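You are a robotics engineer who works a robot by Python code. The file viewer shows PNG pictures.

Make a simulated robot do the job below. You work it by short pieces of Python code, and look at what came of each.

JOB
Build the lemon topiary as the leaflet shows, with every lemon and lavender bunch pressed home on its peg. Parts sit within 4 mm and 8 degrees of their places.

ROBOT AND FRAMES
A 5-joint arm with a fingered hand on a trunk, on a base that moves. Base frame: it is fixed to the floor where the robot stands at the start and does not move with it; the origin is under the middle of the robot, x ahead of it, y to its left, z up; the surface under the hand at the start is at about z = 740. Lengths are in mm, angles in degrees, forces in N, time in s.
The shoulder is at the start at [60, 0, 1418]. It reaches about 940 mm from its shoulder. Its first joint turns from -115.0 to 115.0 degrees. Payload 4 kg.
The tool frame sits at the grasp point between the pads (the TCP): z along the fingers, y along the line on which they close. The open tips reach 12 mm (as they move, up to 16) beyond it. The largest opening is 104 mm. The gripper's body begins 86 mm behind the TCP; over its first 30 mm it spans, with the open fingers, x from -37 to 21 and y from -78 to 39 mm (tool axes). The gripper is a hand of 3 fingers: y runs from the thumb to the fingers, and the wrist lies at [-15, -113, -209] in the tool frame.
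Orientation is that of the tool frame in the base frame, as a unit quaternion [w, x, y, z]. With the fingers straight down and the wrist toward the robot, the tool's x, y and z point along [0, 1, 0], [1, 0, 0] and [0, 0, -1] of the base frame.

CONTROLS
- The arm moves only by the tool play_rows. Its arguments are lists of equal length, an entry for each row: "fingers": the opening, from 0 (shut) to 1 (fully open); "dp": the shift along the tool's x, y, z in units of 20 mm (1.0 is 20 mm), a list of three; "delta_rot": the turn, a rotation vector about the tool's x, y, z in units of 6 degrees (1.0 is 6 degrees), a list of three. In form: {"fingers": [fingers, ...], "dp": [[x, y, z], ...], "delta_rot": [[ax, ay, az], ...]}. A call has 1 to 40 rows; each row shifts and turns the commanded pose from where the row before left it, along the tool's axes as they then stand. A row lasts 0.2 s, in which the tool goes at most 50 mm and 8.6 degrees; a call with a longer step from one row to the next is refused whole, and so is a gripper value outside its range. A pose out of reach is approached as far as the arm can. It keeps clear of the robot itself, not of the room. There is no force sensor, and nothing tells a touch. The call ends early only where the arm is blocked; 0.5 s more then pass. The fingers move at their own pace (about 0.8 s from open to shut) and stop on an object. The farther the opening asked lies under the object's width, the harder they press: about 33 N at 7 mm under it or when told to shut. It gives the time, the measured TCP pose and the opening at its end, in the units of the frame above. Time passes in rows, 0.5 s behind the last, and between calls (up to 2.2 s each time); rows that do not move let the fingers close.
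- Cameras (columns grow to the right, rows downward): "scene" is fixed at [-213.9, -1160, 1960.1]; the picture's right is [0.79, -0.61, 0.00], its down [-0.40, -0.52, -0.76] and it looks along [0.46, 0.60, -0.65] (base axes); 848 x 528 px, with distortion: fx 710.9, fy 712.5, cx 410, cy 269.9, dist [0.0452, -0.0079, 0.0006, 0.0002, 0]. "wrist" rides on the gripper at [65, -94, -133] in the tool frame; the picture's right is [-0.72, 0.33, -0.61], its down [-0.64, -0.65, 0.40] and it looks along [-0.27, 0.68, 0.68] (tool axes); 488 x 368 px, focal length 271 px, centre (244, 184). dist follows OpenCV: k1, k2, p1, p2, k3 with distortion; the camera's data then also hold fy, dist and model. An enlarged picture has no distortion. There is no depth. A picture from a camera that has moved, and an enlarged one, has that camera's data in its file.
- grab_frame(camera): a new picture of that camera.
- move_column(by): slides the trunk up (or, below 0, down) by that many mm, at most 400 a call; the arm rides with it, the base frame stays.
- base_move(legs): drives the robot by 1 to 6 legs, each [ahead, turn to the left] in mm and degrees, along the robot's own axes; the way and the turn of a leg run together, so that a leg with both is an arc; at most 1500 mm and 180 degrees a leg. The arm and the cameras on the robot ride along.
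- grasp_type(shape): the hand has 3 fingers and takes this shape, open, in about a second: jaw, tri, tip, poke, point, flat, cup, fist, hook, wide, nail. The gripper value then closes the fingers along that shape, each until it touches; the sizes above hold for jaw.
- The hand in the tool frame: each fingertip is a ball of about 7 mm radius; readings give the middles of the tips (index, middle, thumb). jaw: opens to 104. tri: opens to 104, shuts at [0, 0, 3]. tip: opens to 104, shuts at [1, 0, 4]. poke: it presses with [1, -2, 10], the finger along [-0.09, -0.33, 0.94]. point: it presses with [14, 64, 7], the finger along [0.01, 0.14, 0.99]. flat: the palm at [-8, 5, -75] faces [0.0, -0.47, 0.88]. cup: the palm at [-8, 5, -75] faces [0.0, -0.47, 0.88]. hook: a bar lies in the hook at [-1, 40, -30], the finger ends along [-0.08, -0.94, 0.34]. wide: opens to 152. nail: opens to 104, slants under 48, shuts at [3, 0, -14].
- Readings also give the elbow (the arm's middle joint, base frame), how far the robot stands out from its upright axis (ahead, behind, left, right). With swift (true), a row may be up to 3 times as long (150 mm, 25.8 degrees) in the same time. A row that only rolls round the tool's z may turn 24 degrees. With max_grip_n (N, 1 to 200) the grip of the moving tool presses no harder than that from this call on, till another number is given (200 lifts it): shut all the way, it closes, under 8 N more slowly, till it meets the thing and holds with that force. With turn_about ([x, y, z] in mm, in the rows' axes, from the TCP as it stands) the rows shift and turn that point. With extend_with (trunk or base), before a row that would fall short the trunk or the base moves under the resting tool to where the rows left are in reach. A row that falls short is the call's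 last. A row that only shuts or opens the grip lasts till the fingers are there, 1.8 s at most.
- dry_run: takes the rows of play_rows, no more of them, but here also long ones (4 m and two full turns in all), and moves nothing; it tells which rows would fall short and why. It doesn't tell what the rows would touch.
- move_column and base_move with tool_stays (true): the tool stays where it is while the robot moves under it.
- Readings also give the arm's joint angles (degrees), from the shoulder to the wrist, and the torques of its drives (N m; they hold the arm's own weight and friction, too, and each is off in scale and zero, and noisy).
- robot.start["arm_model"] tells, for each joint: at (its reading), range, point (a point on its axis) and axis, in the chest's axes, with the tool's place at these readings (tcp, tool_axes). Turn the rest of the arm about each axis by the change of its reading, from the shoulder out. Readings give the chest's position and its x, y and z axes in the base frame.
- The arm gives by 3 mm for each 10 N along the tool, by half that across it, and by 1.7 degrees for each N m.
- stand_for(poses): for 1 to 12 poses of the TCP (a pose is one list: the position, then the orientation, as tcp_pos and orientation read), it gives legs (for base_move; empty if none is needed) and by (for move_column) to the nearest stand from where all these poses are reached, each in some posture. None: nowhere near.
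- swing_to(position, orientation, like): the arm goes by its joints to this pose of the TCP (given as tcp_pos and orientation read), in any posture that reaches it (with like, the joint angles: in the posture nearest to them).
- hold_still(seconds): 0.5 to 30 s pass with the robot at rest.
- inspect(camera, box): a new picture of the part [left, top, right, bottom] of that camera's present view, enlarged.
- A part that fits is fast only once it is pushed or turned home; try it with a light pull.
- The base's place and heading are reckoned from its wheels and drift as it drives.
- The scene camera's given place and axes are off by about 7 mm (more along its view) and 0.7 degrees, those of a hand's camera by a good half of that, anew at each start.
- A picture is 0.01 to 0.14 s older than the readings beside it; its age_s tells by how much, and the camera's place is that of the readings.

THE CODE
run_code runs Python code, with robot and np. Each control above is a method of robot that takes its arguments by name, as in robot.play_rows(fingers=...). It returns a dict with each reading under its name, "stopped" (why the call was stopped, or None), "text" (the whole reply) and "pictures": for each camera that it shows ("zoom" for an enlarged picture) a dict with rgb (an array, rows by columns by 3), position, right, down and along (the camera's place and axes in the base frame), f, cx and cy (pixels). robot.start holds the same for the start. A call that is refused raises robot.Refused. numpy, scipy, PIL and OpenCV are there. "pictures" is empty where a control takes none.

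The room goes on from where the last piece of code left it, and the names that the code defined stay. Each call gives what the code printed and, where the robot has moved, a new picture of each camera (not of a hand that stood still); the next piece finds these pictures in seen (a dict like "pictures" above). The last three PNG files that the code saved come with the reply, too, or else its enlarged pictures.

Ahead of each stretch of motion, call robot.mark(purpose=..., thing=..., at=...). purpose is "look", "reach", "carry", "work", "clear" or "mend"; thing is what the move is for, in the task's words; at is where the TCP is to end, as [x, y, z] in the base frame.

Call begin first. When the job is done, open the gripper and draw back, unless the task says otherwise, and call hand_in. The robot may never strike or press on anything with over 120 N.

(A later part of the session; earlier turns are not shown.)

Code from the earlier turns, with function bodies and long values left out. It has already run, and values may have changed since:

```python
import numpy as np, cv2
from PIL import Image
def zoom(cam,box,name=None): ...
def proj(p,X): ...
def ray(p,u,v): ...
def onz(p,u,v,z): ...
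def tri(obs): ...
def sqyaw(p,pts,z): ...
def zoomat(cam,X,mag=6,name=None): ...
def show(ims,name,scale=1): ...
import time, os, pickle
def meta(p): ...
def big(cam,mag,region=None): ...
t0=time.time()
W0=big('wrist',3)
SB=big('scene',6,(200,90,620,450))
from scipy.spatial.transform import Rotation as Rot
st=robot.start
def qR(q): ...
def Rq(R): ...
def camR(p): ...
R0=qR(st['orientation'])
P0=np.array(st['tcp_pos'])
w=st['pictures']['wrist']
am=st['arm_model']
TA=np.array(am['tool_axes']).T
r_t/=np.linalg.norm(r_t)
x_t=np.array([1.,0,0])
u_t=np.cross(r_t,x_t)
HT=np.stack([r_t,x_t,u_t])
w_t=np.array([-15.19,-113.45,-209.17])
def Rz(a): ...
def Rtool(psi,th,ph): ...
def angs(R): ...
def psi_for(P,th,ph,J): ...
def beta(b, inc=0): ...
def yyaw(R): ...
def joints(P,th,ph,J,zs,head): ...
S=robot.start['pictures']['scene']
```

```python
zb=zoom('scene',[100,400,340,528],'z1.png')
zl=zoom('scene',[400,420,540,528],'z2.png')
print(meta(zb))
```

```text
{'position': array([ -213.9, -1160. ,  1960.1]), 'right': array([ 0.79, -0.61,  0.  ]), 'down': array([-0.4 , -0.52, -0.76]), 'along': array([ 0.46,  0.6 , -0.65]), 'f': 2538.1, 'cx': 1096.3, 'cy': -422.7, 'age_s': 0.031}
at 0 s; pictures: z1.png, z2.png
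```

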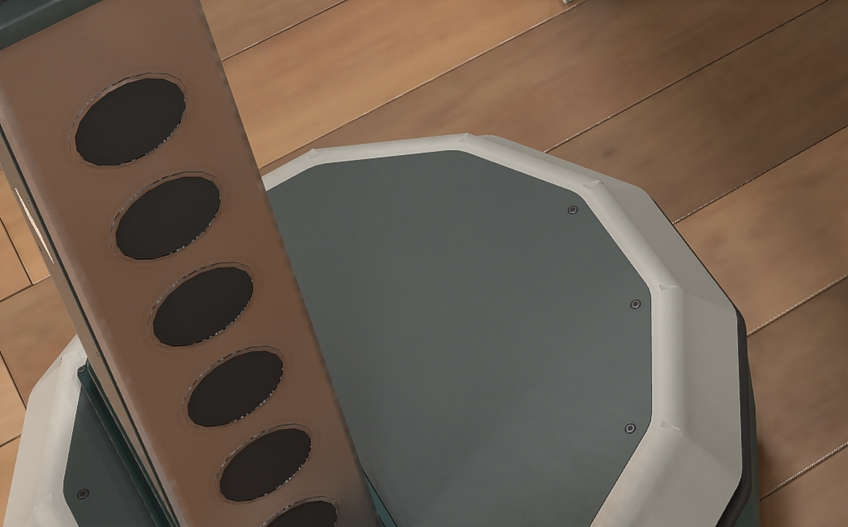

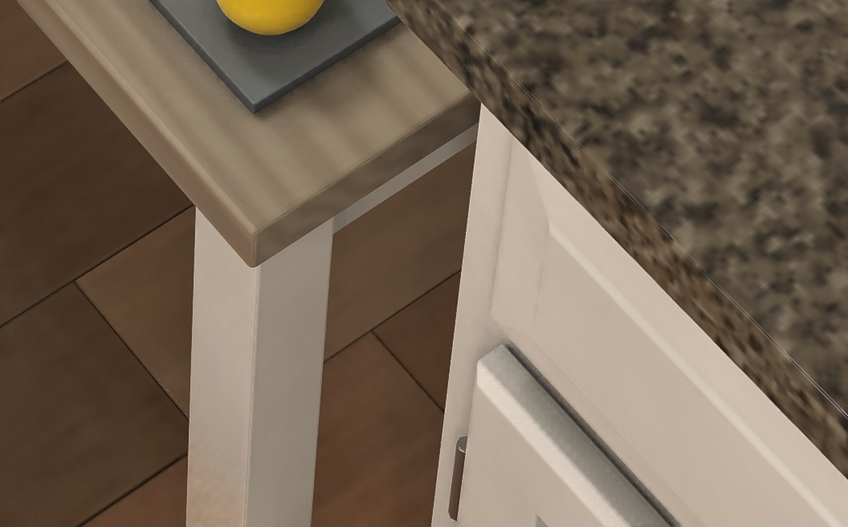

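```python
for z in [250,300,350,400]:
    print(z,'inner',[onz(zb,*q,z)[:2].round() for q in [(319,164),(459,150),(579,193),(652,292),(652,420),(64,490)]])
    print(z,'outer',[onz(zb,*q,z-60)[:2].round() for q in [(497,137),(645,190),(737,308),(743,482),(30,395)]])
print(onz(zl,256,238,745),[onz(zl,*q,z) for q,z in [((195,230),690),((258,275),700),((332,240),690)]])
for z in [700,670,640]: print(z,[onz(zl,*q,z)[:2] for q in [(193,270),(257,330),(329,290)]])
print(onz(zl,458,442,760),onz(zl,480,362,790),onz(zl,482,105,860))
```

```text
250 inner [array([ 55., 218.]), array([152., 160.]), array([208.,  63.]), array([208., -53.]), array([ 152., -149.]), array([-215.,   64.])]
250 outer [array([196., 199.]), array([268.,  75.]), array([269., -69.]), array([ 193., -201.]), array([-206.,  202.])]
300 inner [array([ 47., 177.]), array([141., 122.]), array([196.,  27.]), array([196., -86.]), array([ 141., -179.]), array([-215.,   28.])]
300 outer [array([185., 160.]), array([255.,  40.]), array([ 255., -100.]), array([ 181., -228.]), array([-206.,  163.])]
350 inner [array([ 39., 137.]), array([130.,  83.]), array([184.,  -9.]), array([ 183., -118.]), array([ 131., -208.]), array([-215.,   -7.])]
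350 outer [array([173., 122.]), array([241.,   5.]), array([ 242., -131.]), array([ 170., -255.]), array([-207.,  125.])]
400 inner [array([32., 97.]), array([120.,  44.]), array([171., -44.]), array([ 171., -150.]), array([ 120., -238.]), array([-215.,  -43.])]
400 outer [array([161.,  84.]), array([227., -30.]), array([ 228., -162.]), array([ 158., -282.]), array([-207.,   86.])]
[ 323.96 -550.6   745.  ] [array([ 330.53, -504.28,  690.  ]), array([ 333.3, -542.2,  700. ]), array([ 372.84, -543.31,  690.  ])]
700 [array([ 313.62, -523.91]), array([ 316.66, -561.79]), array([ 351.84, -565.55])]
670 [array([ 326.18, -508.76]), array([ 329.3 , -547.55]), array([ 365.31, -551.4 ])]
640 [array([ 338.74, -493.62]), array([ 341.93, -533.3 ]), array([ 378.78, -537.25])]
[ 320.87 -673.72  760.  ] [ 336.14 -666.28  790.  ] [ 376.89 -615.63  860.  ]
at 0 s; pictures: none, as the robot has not moved
```

```python
LOG=[]
def rd(r,pr=True):
    global cur
    cur={k:v for k,v in r.items() if k not in('pictures','text')}
    LOG.append(cur)
    if pr:
        R=qR(cur['orientation'])
        print('t',cur['t'],'stopped',cur['stopped'],'P',cur['tcp_pos'],'ang',angs(R),'grip',cur['grip_width'],'base',cur['robot x, y, heading'],'chest',cur['chest position'])
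        print('   j',cur['joint angles'],'tq',cur['joint torques'],'tips',cur['fingertips'])
    return r
rd(robot.start,False)
W0['rd']=cur;W0['st']=0
robot.mark(purpose='reach',thing='pole',at=[345,29,956])
r=rd(robot.base_move(legs=[[0,-57]],tool_stays=True))
print(r['text'])
```

```text
t 1.3 stopped None P [343.8, 25.9, 955.6] ang [ 2.42 24.69  3.09] grip 103.4 base [-1.7, -1.3, -2.2] chest [0.1, -0.9, 1419.2]
   j [-4.6, 96.6, 0.0, 133.3, 0.0, -115.2, 3.1] tq [-1.29, -13.27, 0.92, 2.33, 0.09, -0.96, 0.07] tips [[5.4, 58.9, 3.0], [-10.4, 58.0, 3.7], [-0.1, -59.2, 2.2]]
t: 1.3
tcp_pos: [343.8, 25.9, 955.6]
orientation: [0.154, 0.683, 0.688, 0.191]
grip_width: 103.4
shape: jaw
fingertips: [[5.4, 58.9, 3.0], [-10.4, 58.0, 3.7], [-0.1, -59.2, 2.2]]
joint angles: [-4.6, 96.6, 0.0, 133.3, 0.0, -115.2, 3.1]
joint torques: [-1.29, -13.27, 0.92, 2.33, 0.09, -0.96, 0.07]
elbow: [393.2, 11.9, 1343.4]
trunk travel left (down, up): [-931.0, 59.0]
robot x, y, heading: [-1.7, -1.3, -2.2]
stands out: [466.0, 286.0, 326.0, 326.0]
chest position: [0.1, -0.9, 1419.2]
chest axes: [[0.9992, -0.0392, 0.0], [0.0392, 0.9992, -0.0001], [0.0, 0.0001, 1.0]]
cut short: leg 1
at 1 s; pictures: scene, wrist
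```

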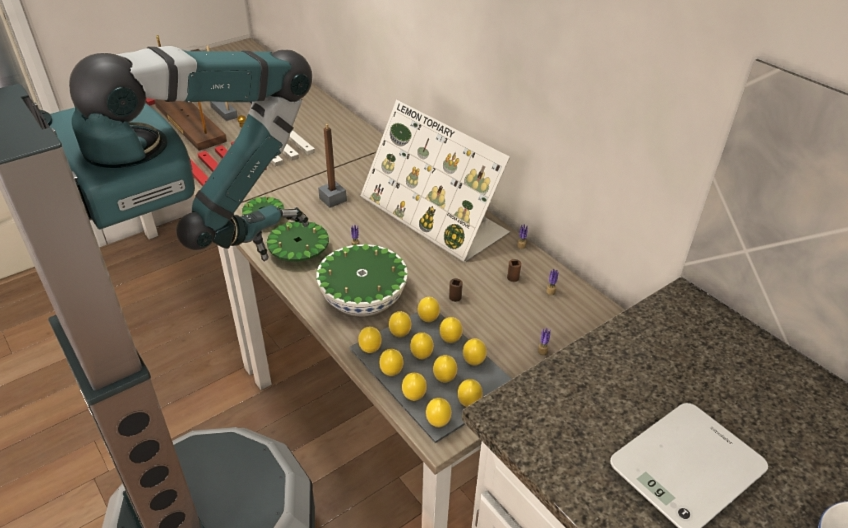

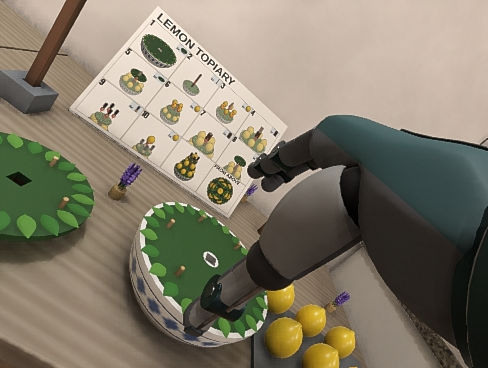

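```python
def camtool(p=None):
    p=p or robot.grab_frame(camera='wrist')['pictures']['wrist']
    R=qR(cur['orientation']);return R.T@(p['position']-np.array(cur['tcp_pos'])),np.degrees(Rot.from_matrix((R.T@camR(p))@(R0.T@camR(w)).T).as_rotvec())
print(camtool(),meta(seen['wrist'])['position'])
robot.mark(purpose='reach',thing='pole',at=[210,-275,956])
r=rd(robot.base_move(legs=[[0,-54.8]]))
print(camtool())
```

```text
(array([  65.7 ,  -94.57, -132.82]), array([-0.15, -0.03,  0.03])) [ 196.4   85.1 1030.9]
t 4.0 stopped None P [221.9, -263.7, 955.6] ang [-52.2   24.75   3.11] grip 103.4 base [-0.3, -0.6, -56.8] chest [-0.0, -1.2, 1419.2]
   j [-4.6, 96.6, 0.0, 133.3, 0.0, -115.2, 3.1] tq [-1.38, -12.58, 0.74, 2.2, 0.08, -0.99, 0.13] tips [[5.4, 58.9, 3.0], [-10.4, 58.0, 3.7], [-0.1, -59.2, 2.2]]
(array([  63.41,  -94.91, -131.79]), array([-0.17,  0.1 , -0.03]))
at 4 s; pictures: scene, wrist
```

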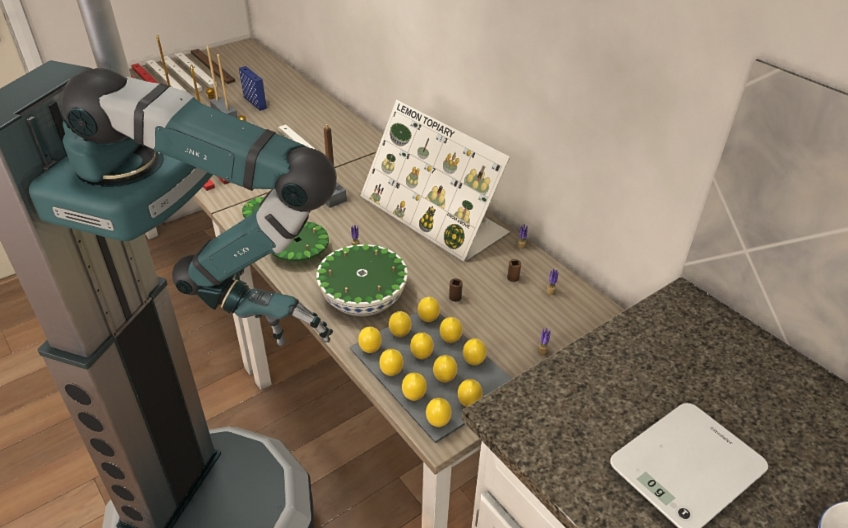

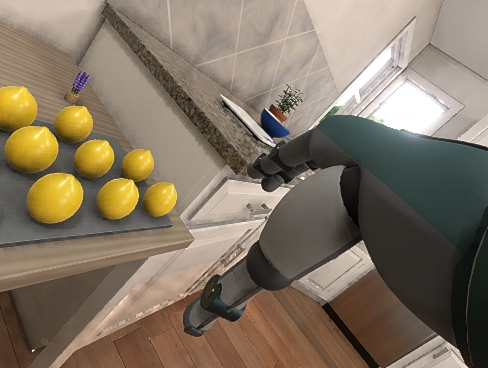

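```python
from scipy.interpolate import PchipInterpolator, CubicSpline
from scipy.ndimage import gaussian_filter1d
STATION=1
VIEWS={'W0':W0,'SB':SB}
def snap(name,mag=3,region=None,cam='wrist'):
    p=big(cam,mag,region);p['rd']=cur;p['st']=STATION;VIEWS[name]=p;return p
snap('W1',3,(0,60,245,306))
MT=np.array([65.,-94,-133]);MR=R0.T@camR(w)
_M=np.array([[-0.72,0.33,-0.61],[-0.64,-0.65,0.40],[-0.27,0.68,0.68]]).T
print(np.degrees(Rot.from_matrix(MR@Rot.from_matrix(_M).as_matrix().T).as_rotvec()))
MR=Rot.from_rotvec(np.radians([-0.107,0.023,0])).as_matrix()@MR
def toolnow():
    p=robot.grab_frame(camera='wrist')['pictures']['wrist']
    R=camR(p)@MR.T;return p['position']-R@MT,R
def Jnow():
    return (np.array(cur['chest position'])+60*np.array(cur['chest axes'][0]))[:2]
def headnow(): a=cur['chest axes'][0];return np.degrees(np.arctan2(a[1],a[0]))
def pose(P,th,ph,J=None):
    J=Jnow() if J is None else J
    return np.array(P,float),Rtool(psi_for(P,th,ph,J),th,ph)
def fakecam(P,R,mag=1):
    C=R@MR;return dict(position=P+R@MT,right=C[:,0],down=C[:,1],along=C[:,2],f=270.7*mag,cx=244*mag,cy=184*mag)
def circ(c,r,n=40): a=np.linspace(0,2*np.pi,n);return np.array(c)+r*np.stack([np.cos(a),np.sin(a),0*a],1)
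handmask=np.zeros((368,488),np.uint8)
cv2.fillPoly(handmask,[np.int32([(488,150),(330,115),(248,168),(265,192),(285,185),(258,240),(183,322),(195,337),(245,315),(290,285),(362,238),(420,330),(450,368),(488,368)])],1)
def sketch(P,R,extra=[]):
    c=fakecam(P,R);im=np.full((368,488,3),230,np.uint8)
    L=[circ((506,-40,808),110),circ((506,-40,808),10),circ((463,197,785),82),circ((460,387,785),58),np.array([(664,338,785),(664,338,985)]),circ((665,341,785),30),np.array([(735,303,748),(735,-60,748),(820,-60,980),(820,303,980),(735,303,748)])]+extra
    for l in L:
        l=np.array(l,float);l=np.vstack([np.linspace(a,b,6) for a,b in zip(l[:-1],l[1:])]);ok=(l-c['position'])@c['along']>30
        if ok.sum()>1: cv2.polylines(im,[np.int32(proj(c,l[ok]).clip(-3000,3000))],False,(0,100,0),1)
    im[handmask>0]=im[handmask>0]//2
    return im
th,ph=beta(26);print(th,ph,Jnow(),toolnow()[0],angs(toolnow()[1]))
show([sketch(*pose(P,t,f)) for P,t,f in [((400,-90,990),36,20),((500,110,1020),th,ph),((625,305,1015),th,ph)]],'z1.png')
```

```text
[-0.12  0.02  0.06]
45.87345218535959 39.022206587000326 [ 32.92 -51.37] [ 220.82 -264.41  954.14] [-52.12  24.69   3.16]
at 4 s; pictures: z1.png
```

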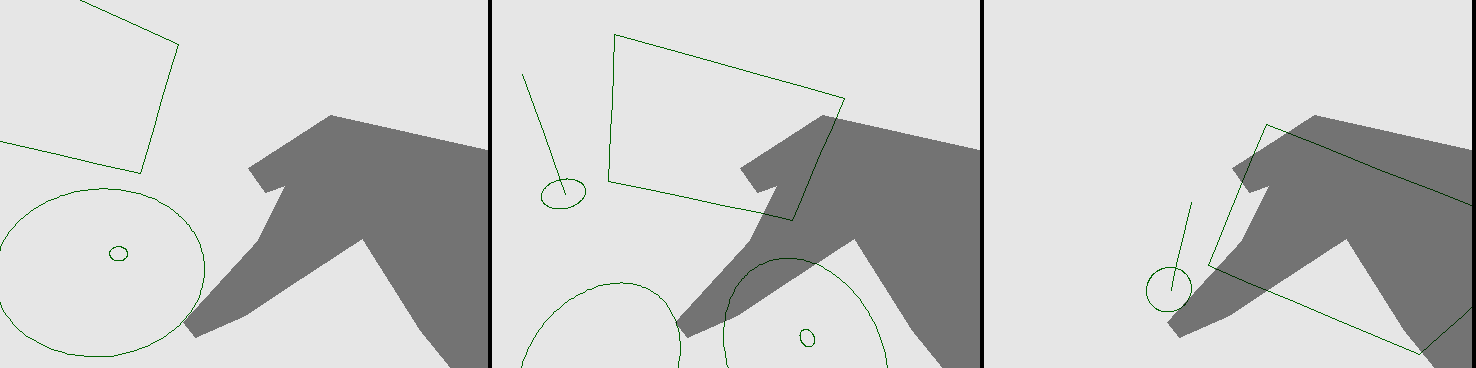

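```python
CMD={}
def sync():
    P,R=toolnow();a=angs(R);CMD.update(P=P,th=a[1],ph=a[2],R=R)
GRIP=1.0
def plan(wps,start=None,acc=14.,vrot=7.5):
    # wps: list of dict(P,th,ph,g,b,v); returns list of (P,R,g,th,ph)
    J=Jnow();s0=start or CMD
    Q=[np.r_[s0['P'],s0['th'],s0['ph']]];G=[];V=[];B=[0];g=GRIP
    for w_ in wps:
        q=Q[-1].copy()
        if 'P' in w_: q[:3]=w_['P']
        if 'd' in w_: q[:3]+=w_['d']
        q[3]=w_.get('th',q[3]);q[4]=w_.get('ph',q[4]);g=w_.get('g',g)
        Q.append(q);G.append(g);V.append(w_.get('v',42.));B.append(w_.get('b',40.))
    B[-1]=0;Q=np.array(Q);sc=np.array([1,1,1,4,4.])
    L=np.maximum(np.linalg.norm(np.diff(Q,axis=0)*sc,axis=1),1e-6);pts=[];seg=[]
    B=[0]+[min(B[i],L[i-1]*(0.5 if i>1 else 0.9),L[i]*(0.5 if i<len(L)-1 else 0.9)) for i in range(1,len(Q)-1)]+[0]
    for i in range(len(L)):
        e=(Q[i+1]-Q[i])/L[i];a=Q[i]+e*B[i];b=Q[i+1]-e*B[i+1]
        n=max(2,int((L[i]-B[i]-B[i+1])/1.0))
        pts+=list(np.linspace(a,b,n));seg+=[i]*n
        if B[i+1]>0:
            c=Q[i+1]+(Q[i+2]-Q[i+1])/L[i+1]*B[i+1];n=max(4,int(B[i+1]*2))
            for t in np.linspace(0,1,n)[1:-1]: pts.append((1-t)**2*b+2*t*(1-t)*Q[i+1]+t*t*c);seg.append(i if t<.5 else i+1)
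    pts=np.array(pts);seg=np.array(seg)
    ps=np.array([psi_for(q[:3],q[3],q[4],J) for q in pts])
    RR=Rot.from_euler('ZYX',np.c_[ps,pts[:,3:]],degrees=True)
    dp=np.linalg.norm(np.diff(pts[:,:3],axis=0),axis=1);da=np.degrees((RR[:-1].inv()*RR[1:]).magnitude())
    ds=np.maximum(np.maximum(dp,da*42/vrot),1e-9)
    vm=np.array(V)[seg].astype(float);v0=np.sqrt(acc)*0.8;vm[0]=min(vm[0],v0);vm[-1]=min(vm[-1],v0)
    for i in range(1,len(vm)): vm[i]=min(vm[i],np.sqrt(vm[i-1]**2+2*acc*ds[i-1]))
    for i in range(len(vm)-2,-1,-1): vm[i]=min(vm[i],np.sqrt(vm[i+1]**2+2*acc*ds[i]))
    T=np.r_[0,np.cumsum(ds/((vm[1:]+vm[:-1])/2))];n=max(1,int(np.ceil(T[-1]-0.05)))
    out=[]
    for t in np.linspace(0,T[-1],n+1)[1:]:
        q=np.array([np.interp(t,T,pts[:,k]) for k in range(5)]);i=seg[min(np.searchsorted(T,t),len(T)-1)]
        out.append(pose(q[:3],q[3],q[4],J)+(G[i],q[3],q[4]))
    return out
def torows(pl):
    P,R=CMD['P'],CMD['R'];f=[];dp=[];dr=[]
    for P2,R2,g,_,_ in pl:
        f.append(float(g));dp.append((R.T@(P2-P)/20).tolist());dr.append((np.degrees(Rot.from_matrix(R.T@R2).as_rotvec())/6).tolist());P,R=P2,R2
    return dict(fingers=f,dp=dp,delta_rot=dr)
def jcheck(pl):
    Jt=np.array([joints(P,t,f,Jnow(),cur['chest position'][2],headnow()) for P,R,g,t,f in pl])
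    lo=np.array([-110,-16,6,-115.3,-170,200]);hi=np.array([110,153,145,114,170,694])
    ok=bool(np.all(Jt>=lo)&np.all(Jt<=hi))
    return ok,Jt.min(0).round(),Jt.max(0).round()
def run(pl,pr=True,**kw):
    global GRIP
    ok=jcheck(pl)
    if not ok[0]: raise Exception('joint range %s'%(ok,))
    for i in range(0,len(pl),40):
        part=pl[i:i+40]
        r=rd(robot.play_rows(**torows(part),**kw),False)
        P,R,g,t,f=part[-1];CMD.update(P=P,R=R,th=t,ph=f);GRIP=g
        extra=[l for l in r['text'].split('\n') if l.split(':')[0] not in cur and not l.startswith('at ')]
        Pm,Rm=toolnow();cur['Pm']=Pm;cur['Rm']=Rm
        if pr: print('t',cur['t'],'rows',len(part),'P',Pm,'err',Pm-P,'ang',angs(Rm),'aerr',angs(Rm)-angs(R),'grip',cur['grip_width'],'tq',[cur['joint torques'][k] for k in(0,1,3,5,6)],extra or '')
        if r['stopped'] or np.linalg.norm(Pm-P)>15: raise Exception('stopped: '+r['text'])
    return r
def go(*wps,pr=True,acc=14.,**kw): return run(plan(list(wps),acc=acc),pr,**kw)
sync()
pl=plan([dict(P=(330,-190,978),th=30,ph=11,b=80),dict(P=(400,-90,990),th=36,ph=20)])
print(len(pl),jcheck(pl));print(robot.dry_run(**torows(pl))['text'])
robot.mark(purpose='reach',thing='pole',at=[400,-90,990])
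r=run(pl);print(cur['tcp_pos'],cur['chest position'],cur['joint angles'],camtool())
snap('W2');Image.fromarray(VIEWS['W2']['rgb']).save('w.png')
```

```text
9 (True, array([ -47.,   74.,  134., -115.,    4.,  325.]), array([ -6.,  96., 137., -84.,  20., 344.]))
every row is in reach
fingertips at the last pose, as now bent (base frame): [[454.0, -110.0, 1005.0], [449.0, -125.0, 999.0], [350.0, -65.0, 974.0]]
t 6.2 rows 9 P [400.49 -89.84 991.72] err [0.49 0.16 1.72] ang [-10.4   36.1   19.55] aerr [-0.3   0.1  -0.45] grip 103.4 tq [-1.57, -15.47, 0.22, -0.95, 0.12] 
[400.3, -90.2, 992.1] [0.2, -0.6, 1419.2] [-46.4, 73.0, 0.0, 136.1, 0.0, -82.9, 19.6] (array([  65.45,  -93.94, -132.55]), array([-0.08, -0.  ,  0.07]))
at 6 s; pictures: scene, wrist, w.png
```

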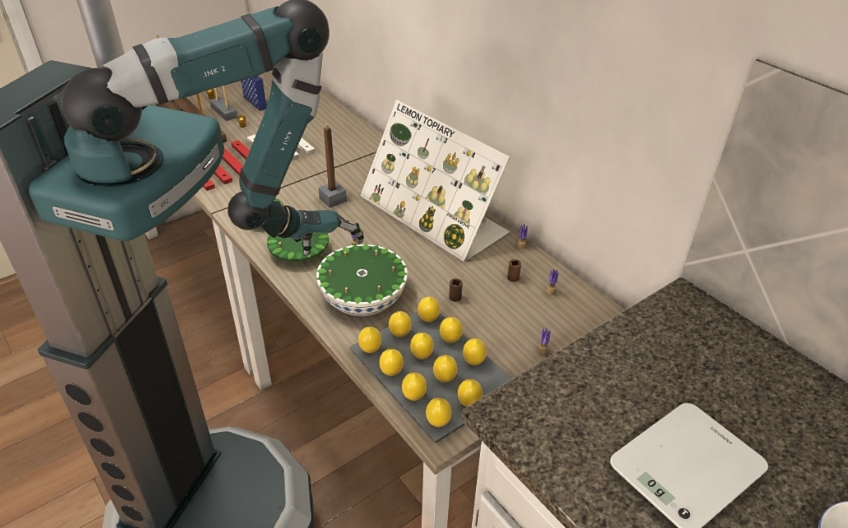

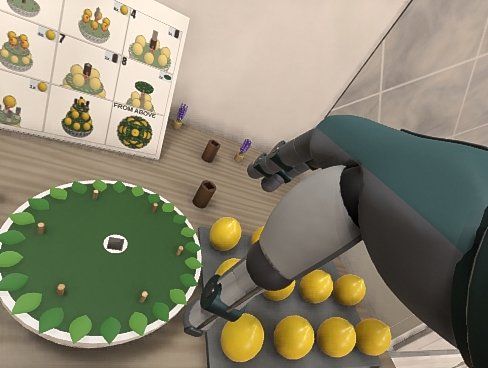

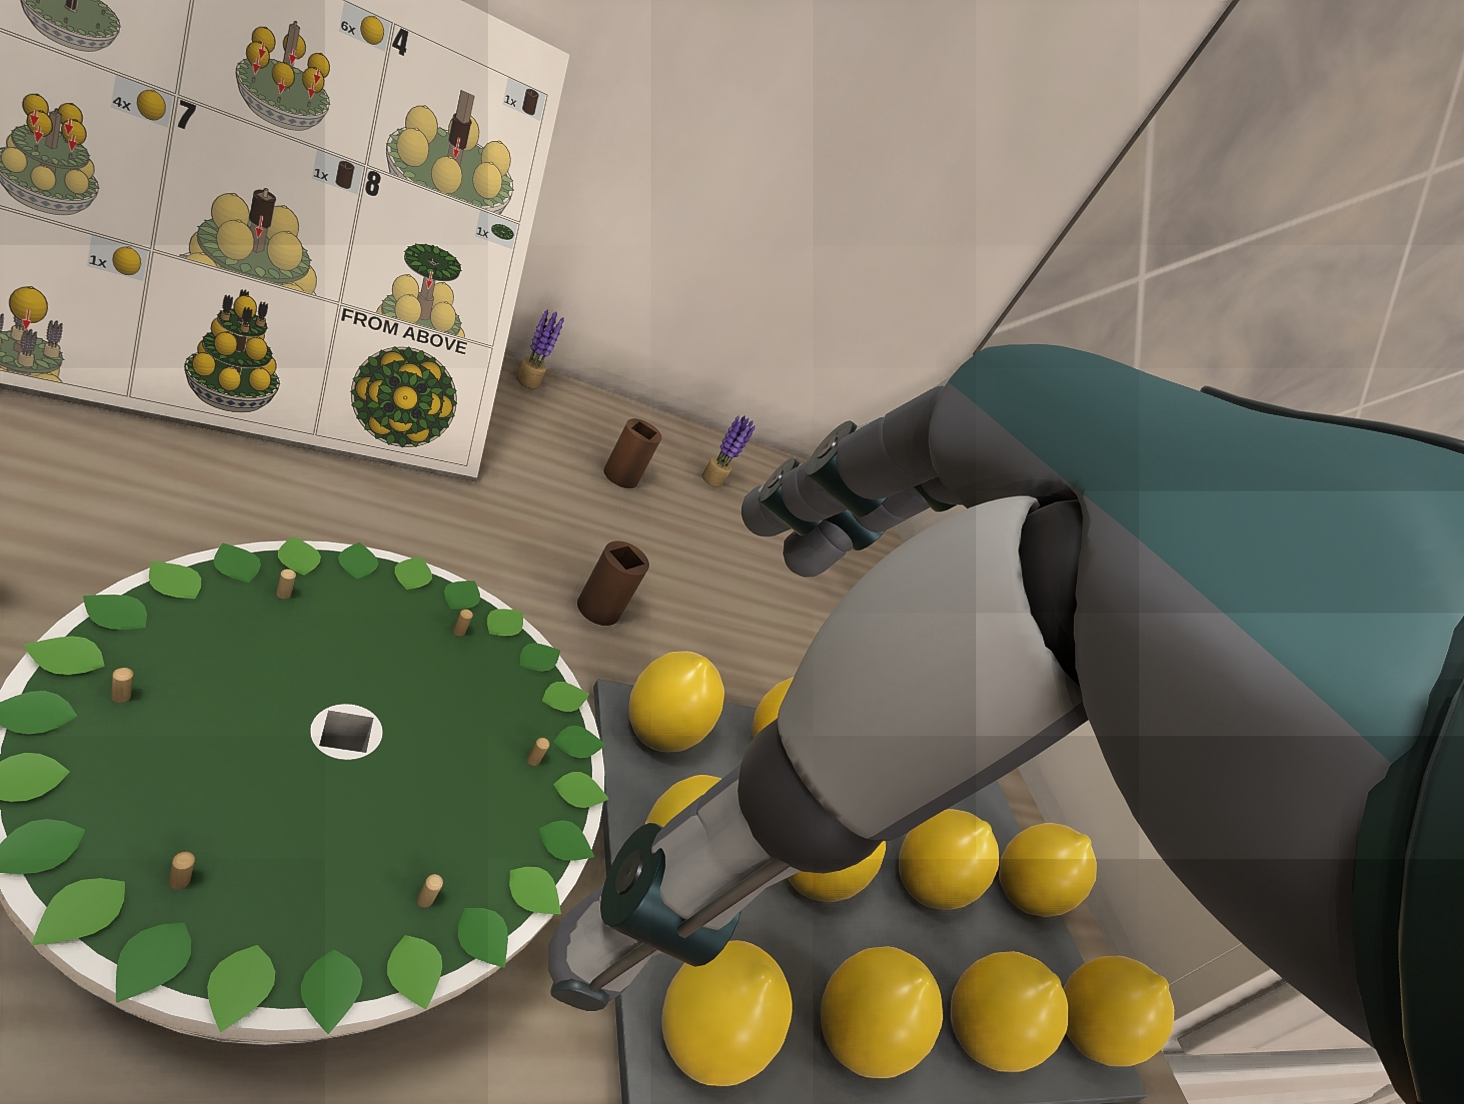

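```python
th26,ph26=beta(26)
robot.mark(purpose='reach',thing='pole',at=[485,150,1015])
r=go(dict(P=(485,150,1015),th=th26,ph=ph26));print(cur['tcp_pos'],cur['chest position'],cur['joint angles'],camtool())
snap('W3');Image.fromarray(VIEWS['W3']['rgb']).save('w.png')
```

```text
t 7.3 rows 9 P [415.39 -41.72 997.39] err [ -69.61 -191.72  -17.61] ang [-2.69 38.   23.83] aerr [-22.7   -7.87 -15.19] grip 103.7 tq [-1.7, -15.75, -0.05, -1.0, 0.13] 
Traceback (most recent call last):
  File "code17", line 4, in <module>
    r=go(dict(P=(485,150,1015),th=th26,ph=ph26));print(cur['tcp_pos'],cur['chest position'],cur['joint angles'],camtool())
  File "code16", line 63, in go
    def go(*wps,pr=True,acc=14.,**kw): return run(plan(list(wps),acc=acc),pr,**kw)
                                              ~~~^^^^^^^^^^^^^^^^^^^^^^^^^^^^^^^^^
  File "code16", line 61, in run
    if r['stopped'] or np.linalg.norm(Pm-P)>15: raise Exception('stopped: '+r['text'])
                                                ^^^^^^^^^^^^^^^^^^^^^^^^^^^^^^^^^^^^^^
Exception: stopped: t: 7.3
tcp_pos: [417.1, -40.1, 997.4]
orientation: [-0.007, 0.804, 0.562, 0.193]
grip_width: 103.7
shape: jaw
fingertips: [[5.4, 58.9, 3.0], [-10.4, 58.0, 3.7], [-0.1, -59.2, 2.2]]
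joint angles: [-54.1, 69.9, 0.0, 135.4, 0.0, -77.4, 23.9]
joint torques: [-1.7, -15.75, 0.79, -0.05, 0.04, -1.0, 0.13]
elbow: [363.7, -67.5, 1500.1]
out of reach, approached as far as the arm can: row 3 (row 3: the arm would meet the robot's body; short by 13.0 mm and 2.0 degrees)
joints allow a turn about the tool's z of: [0.0, 0.0]
trunk travel left (down, up): [-931.0, 59.0]
robot x, y, heading: [-0.3, -0.6, -56.8]
stands out: [336.0, 286.0, 377.0, 326.0]
chest position: [0.2, -1.4, 1419.2]
chest axes: [[0.5489, -0.8359, -0.0004], [0.8359, 0.5489, 0.0], [0.0002, -0.0003, 1.0]]
at 7 s; pictures: scene, wrist
```

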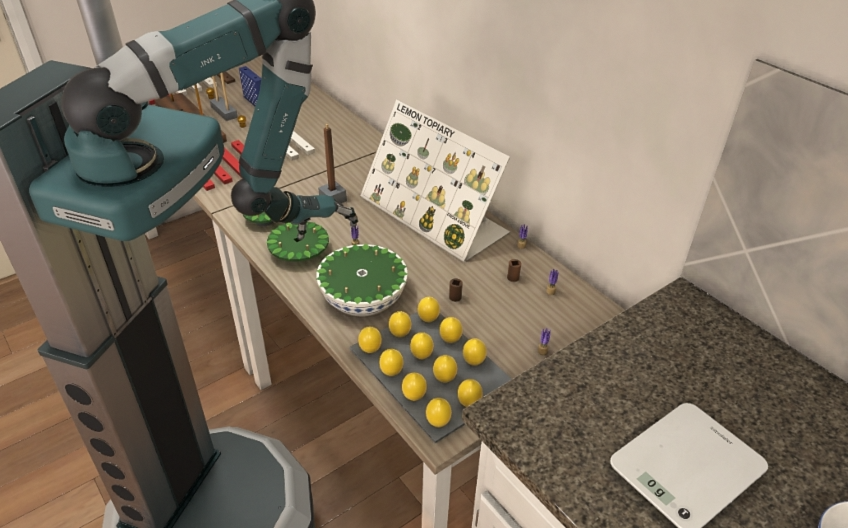

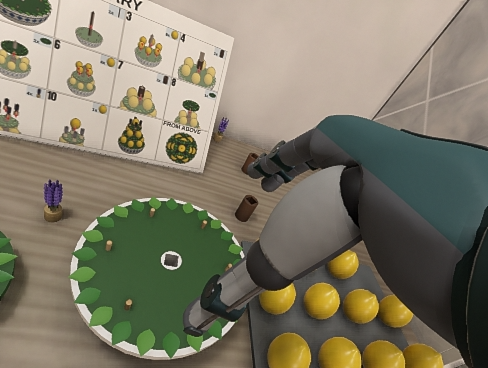

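```python
snap('W3')
sync();print(CMD)
z0=dict(fingers=[1.0],dp=[[0,0,0]],delta_rot=[[0,0,0]])
r=robot.dry_run(**z0);print(r)
print(CMD['P']+np.array(cur['fingertips'])@CMD['R'].T)
t0=time.time()
def probe(P,th,ph,J=None,zs=None,txt=False):
    Jn=Jnow();P=np.array(P,float)
    if J is not None: P[:2]+=Jn-np.array(J)
    if zs is not None: P[2]+=cur['chest position'][2]-zs
    r=robot.dry_run(**torows([pose(P,th,ph)+(1.0,th,ph)]))
    return r['text'] if txt else r['text'].startswith('every row')
print(probe((485,150,1015),th26,ph26,txt=True));print(probe((440,20,1005),41,29,txt=True));print(time.time()-t0)
```

```text
{'P': array([415.39, -41.72, 997.39]), 'th': np.float64(38.00369947777852), 'ph': np.float64(23.82728914200561), 'R': array([[ 0.29,  0.91,  0.3 ],
       [ 0.9 , -0.37,  0.23],
       [ 0.32,  0.21, -0.93]])}
{'stopped': None, 'text': 'every row is in reach\nfingertips at the last pose, as now bent (base frame): [[474.0, -54.0, 1007.0], [470.0, -70.0, 1001.0], [366.0, -17.0, 983.0]]', 'every row is in reach': '', 'fingertips at the last pose, as now bent (base frame)': [[474.0, -54.0, 1007.0], [470.0, -70.0, 1001.0], [366.0, -17.0, 983.0]], 'pictures': {}}
[[ 471.34  -57.7  1008.42]
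 [ 466.13  -71.46 1002.56]
 [ 362.27  -19.66  983.18]]
would fall short: row 1 (row 1: the arm would meet the robot's body; short by 205.0 mm and 19.0 degrees; another posture of the arm reaches the last pose; with extend_with the robot looks for a place from which the rows are in reach)
fingertips at the last pose, as now bent (base frame): [[547.0, 149.0, 1014.0], [545.0, 134.0, 1005.0], [430.0, 164.0, 1012.0]]
would fall short: row 1 (row 1: the arm would meet the robot's body; short by 67.0 mm and 8.0 degrees; another posture of the arm reaches the last pose; with extend_with the robot looks for a place from which the rows are in reach)
fingertips at the last pose, as now bent (base frame): [[500.0, 12.0, 1011.0], [498.0, -4.0, 1004.0], [388.0, 40.0, 995.0]]
0.44686293601989746
at 7 s; pictures: scene, wrist, 110_zoom.png, 111_zoom.png, 112_zoom.png
```

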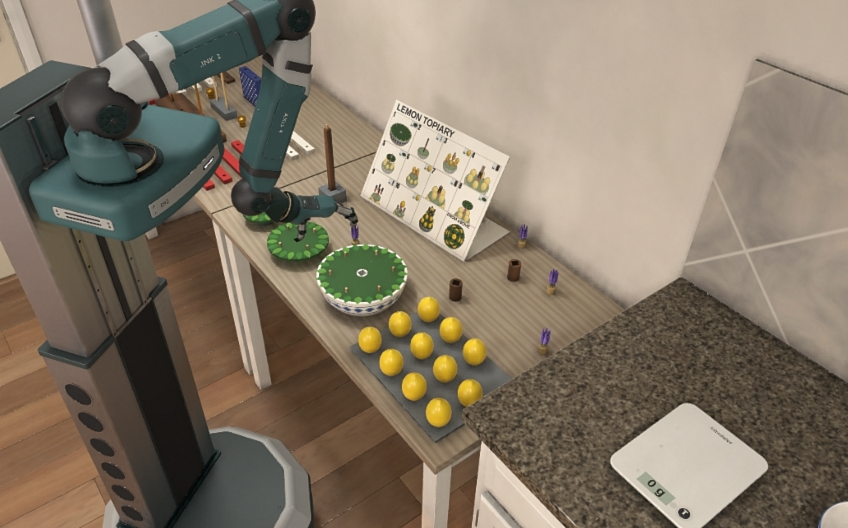

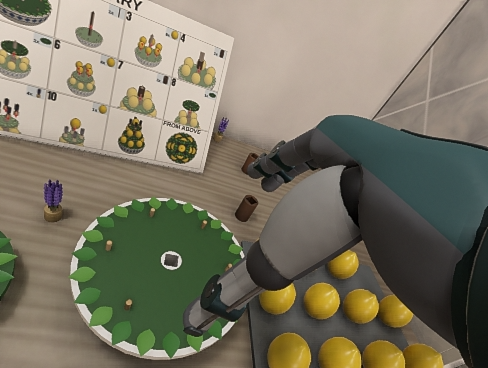

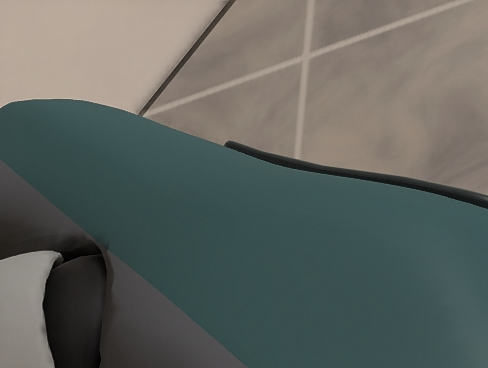

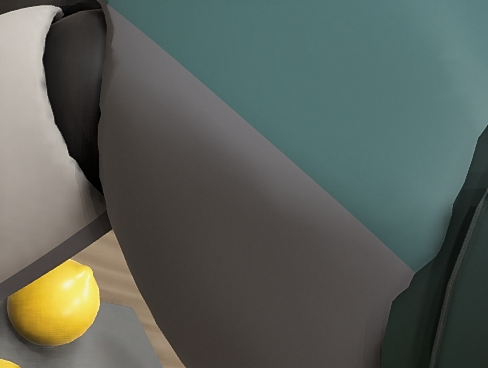

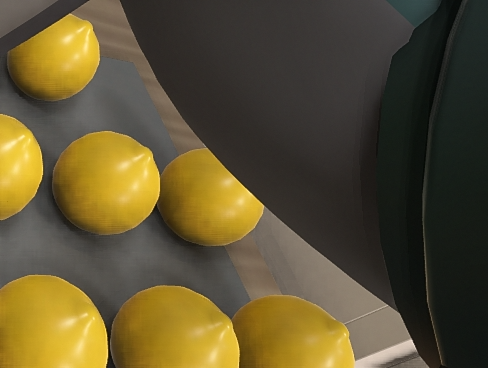

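```python
import re
def tiny(): Image.fromarray(np.zeros((8,8,3),np.uint8)).save('t.png')
def wristpose(j1,rad,dz,th,ph):
    psi=headnow()-j1;R=Rtool(psi,th,ph);J=Jnow()
    W=np.r_[J+rad*np.array([np.cos(np.radians(psi)),np.sin(np.radians(psi))]),cur['chest position'][2]+dz]
    return (W-R@w_t,R,1.0,th,ph)
def minrad(j1,dz,th=46,ph=39):
    a=angs(CMD['R']);j0=headnow()-a[0]
    W=CMD['P']+CMD['R']@w_t;r0=np.linalg.norm(W[:2]-Jnow());z0=W[2]-cur['chest position'][2]
    pl=[wristpose(j0,r0+(420-r0)*t,z0,a[1],a[2]) for t in (.33,.66,1)]
    pl+=[wristpose(j0+(j1-j0)*t,420,z0+(dz-z0)*t,a[1]+(th-a[1])*t,a[2]+(ph-a[2])*t) for t in np.linspace(0,1,13)[1:]]
    rads=np.arange(400,150,-10)
    pl+=[wristpose(j1,r_,dz,th,ph) for r_ in rads]
    tx=robot.dry_run(**torows(pl))['text']
    if tx.startswith('every'): return '<160'
    m=re.search(r'\(row (\d+): ([^;]*)',tx);k=int(m.group(1))
    return ('%d'%(rads[k-16]+10) if k>15 else 'early%d'%k)+('' if 'body' in m.group(2) else '*')
for dz in [-450,-380,-300,-220,-140]:
    print(dz,{j1:minrad(j1,dz) for j1 in [0,-20,-35,-50,-60,-70,-80,-90,-100,-108]})
```

```text
-450 {0: '<160', -20: '<160', -35: '<160', -50: '<160', -60: '<160', -70: '<160', -80: '<160', -90: '<160', -100: '<160', -108: '<160'}
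-380 {0: '<160', -20: '<160', -35: '<160', -50: '<160', -60: '<160', -70: '<160', -80: '<160', -90: '<160', -100: '<160', -108: '<160'}
-300 {0: '<160', -20: '<160', -35: '<160', -50: '<160', -60: '210', -70: '200', -80: '180', -90: '180', -100: '180', -108: '200'}
-220 {0: '<160', -20: '<160', -35: '<160', -50: '210', -60: '260', -70: '250', -80: '240', -90: '230', -100: '240', -108: '250'}
-140 {0: '230*', -20: '230*', -35: '230*', -50: '230*', -60: '260', -70: '260', -80: '250', -90: '240', -100: '250', -108: '390'}
at 7 s; pictures: scene, wrist
```

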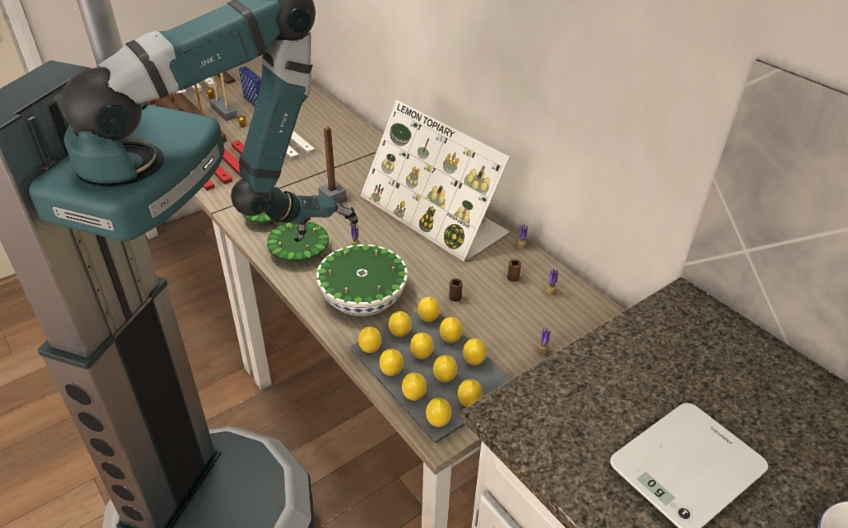

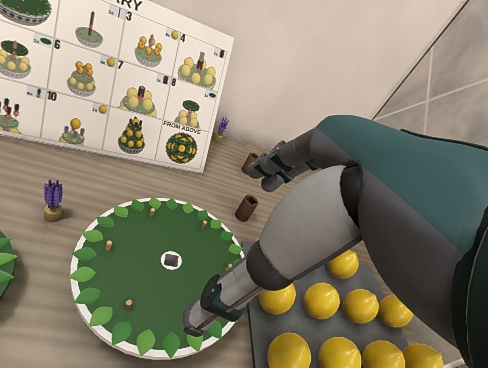

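```python
FK='fingertips at the last pose, as now bent (base frame)'
def sync(n=8,pr=True):
    rng=np.random.default_rng(0);A=[];Bq=[];tips=np.array(cur['fingertips'])
    for i in range(n):
        d=rng.normal(size=3);d*=900/np.linalg.norm(d)
        for s in(1,-1.03):
            r=robot.dry_run(fingers=[float(GRIP)],dp=[(s*d/20).tolist()],delta_rot=[[0,0,0]])
            A+=list(tips+s*d);Bq+=r[FK]
    A=np.array(A);Bq=np.array(Bq);rot,_=Rot.align_vectors(Bq-Bq.mean(0),A-A.mean(0));R=rot.as_matrix();P=Bq.mean(0)-R@A.mean(0)
    a=angs(R)
    if pr: print('sync',P,a,'old',CMD['P'],angs(CMD['R']),'psi model',psi_for(P,a[1],a[2],Jnow()),'res',np.abs(A@R.T+P-Bq).max())
    CMD.update(P=P,R=R,th=a[1],ph=a[2])
def dry(pl):
    if len(pl)>40:
        idx=np.unique(np.linspace(0,len(pl)-1,40).round().astype(int));pl=[pl[i] for i in idx]
    return robot.dry_run(**torows(pl))['text'].split('\n')[0]
def go(*wps,pr=True,acc=14.,**kw):
    pl=plan(list(wps),acc=acc);tx=dry(pl)
    if not tx.startswith('every'): raise Exception('dry run: '+tx)
    return run(pl,pr,**kw)
sync()
robot.mark(purpose='reach',thing='pole',at=[515,175,1012])
r=go(dict(P=(475,20,1002),th=41,ph=29,b=80),dict(P=(515,175,1012),th=th26,ph=ph26));print(cur['tcp_pos'],cur['chest position'],cur['joint angles'],camtool())
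sync()
snap('W4');Image.fromarray(VIEWS['W4']['rgb']).save('w.png')
```

```text
sync [418.78 -39.29 996.28] [-2.64 38.17 23.94] old [415.39 -41.72 997.39] [-2.69 38.   23.83] psi model -2.36900316378593 res 1.2977155222083638
Traceback (most recent call last):
  File "code20", line 24, in <module>
    r=go(dict(P=(475,20,1002),th=41,ph=29,b=80),dict(P=(515,175,1012),th=th26,ph=ph26));print(cur['tcp_pos'],cur['chest position'],cur['joint angles'],camtool())
  File "code20", line 20, in go
    if not tx.startswith('every'): raise Exception('dry run: '+tx)
                                   ^^^^^^^^^^^^^^^^^^^^^^^^^^^^^^^
Exception: dry run: would fall short: row 1, 2, 3, 4, 5, 6, 7, 8, 9 (row 1: the arm would meet the robot's body; short by 4.0 mm and 1.0 degrees; another posture of the arm reaches the last pose; with extend_with the robot looks for a place from which the rows are in reach)
at 7 s; pictures: scene, wrist
```

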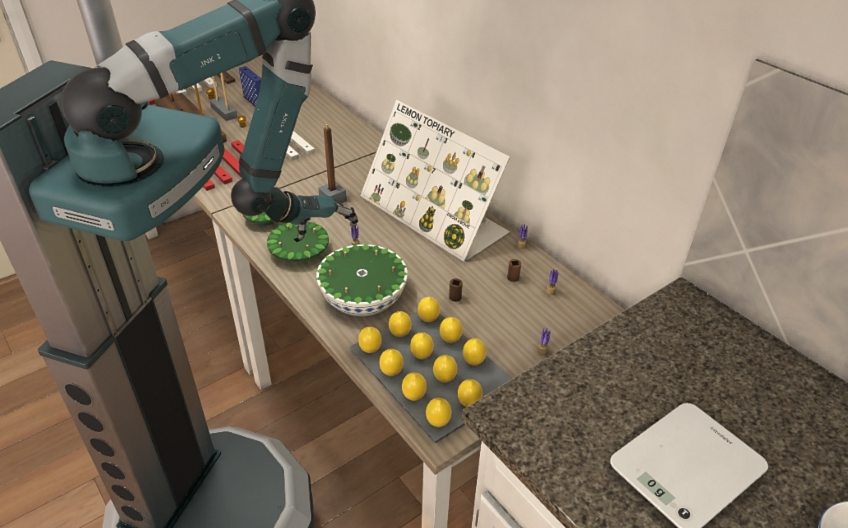

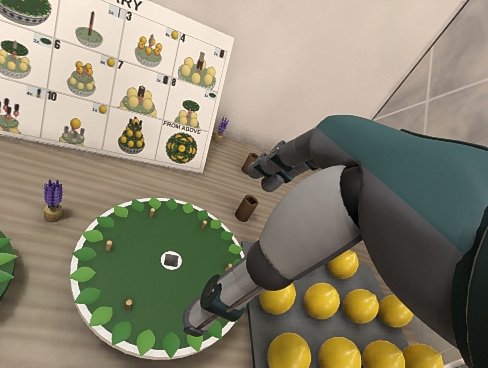

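```python
robot.mark(purpose='reach',thing='pole',at=[515,175,1012])
r=go(dict(P=(495,-25,997),th=41,ph=28,b=60),dict(P=(515,175,1012),th=th26,ph=ph26));print(cur['tcp_pos'],cur['chest position'],cur['joint angles'],camtool())
old=dict(CMD);sync();CMD.update(old)
snap('W4');Image.fromarray(VIEWS['W4']['rgb']).save('w.png')
```

```text
t 9.6 rows 9 P [ 515.23  174.62 1012.9 ] err [ 0.23 -0.38  0.9 ] ang [21.27 46.07 38.82] aerr [-0.25  0.2  -0.2 ] grip 103.7 tq [-1.25, -18.86, -3.46, -0.88, 0.1] 
[516.4, 176.5, 1010.8] [0.3, -0.9, 1419.2] [-78.1, 61.9, 0.0, 113.6, 0.0, -39.5, 38.8] (array([  64.23,  -94.82, -135.74]), array([-0.12,  0.  ,  0.06]))
sync [ 515.14  174.95 1011.95] [21.52 45.88 39.02] old [ 515.  175. 1012.] [21.52 45.87 39.02] psi model 21.461458381735866 res 1.3069205845888519
at 10 s; pictures: scene, wrist, w.png
```

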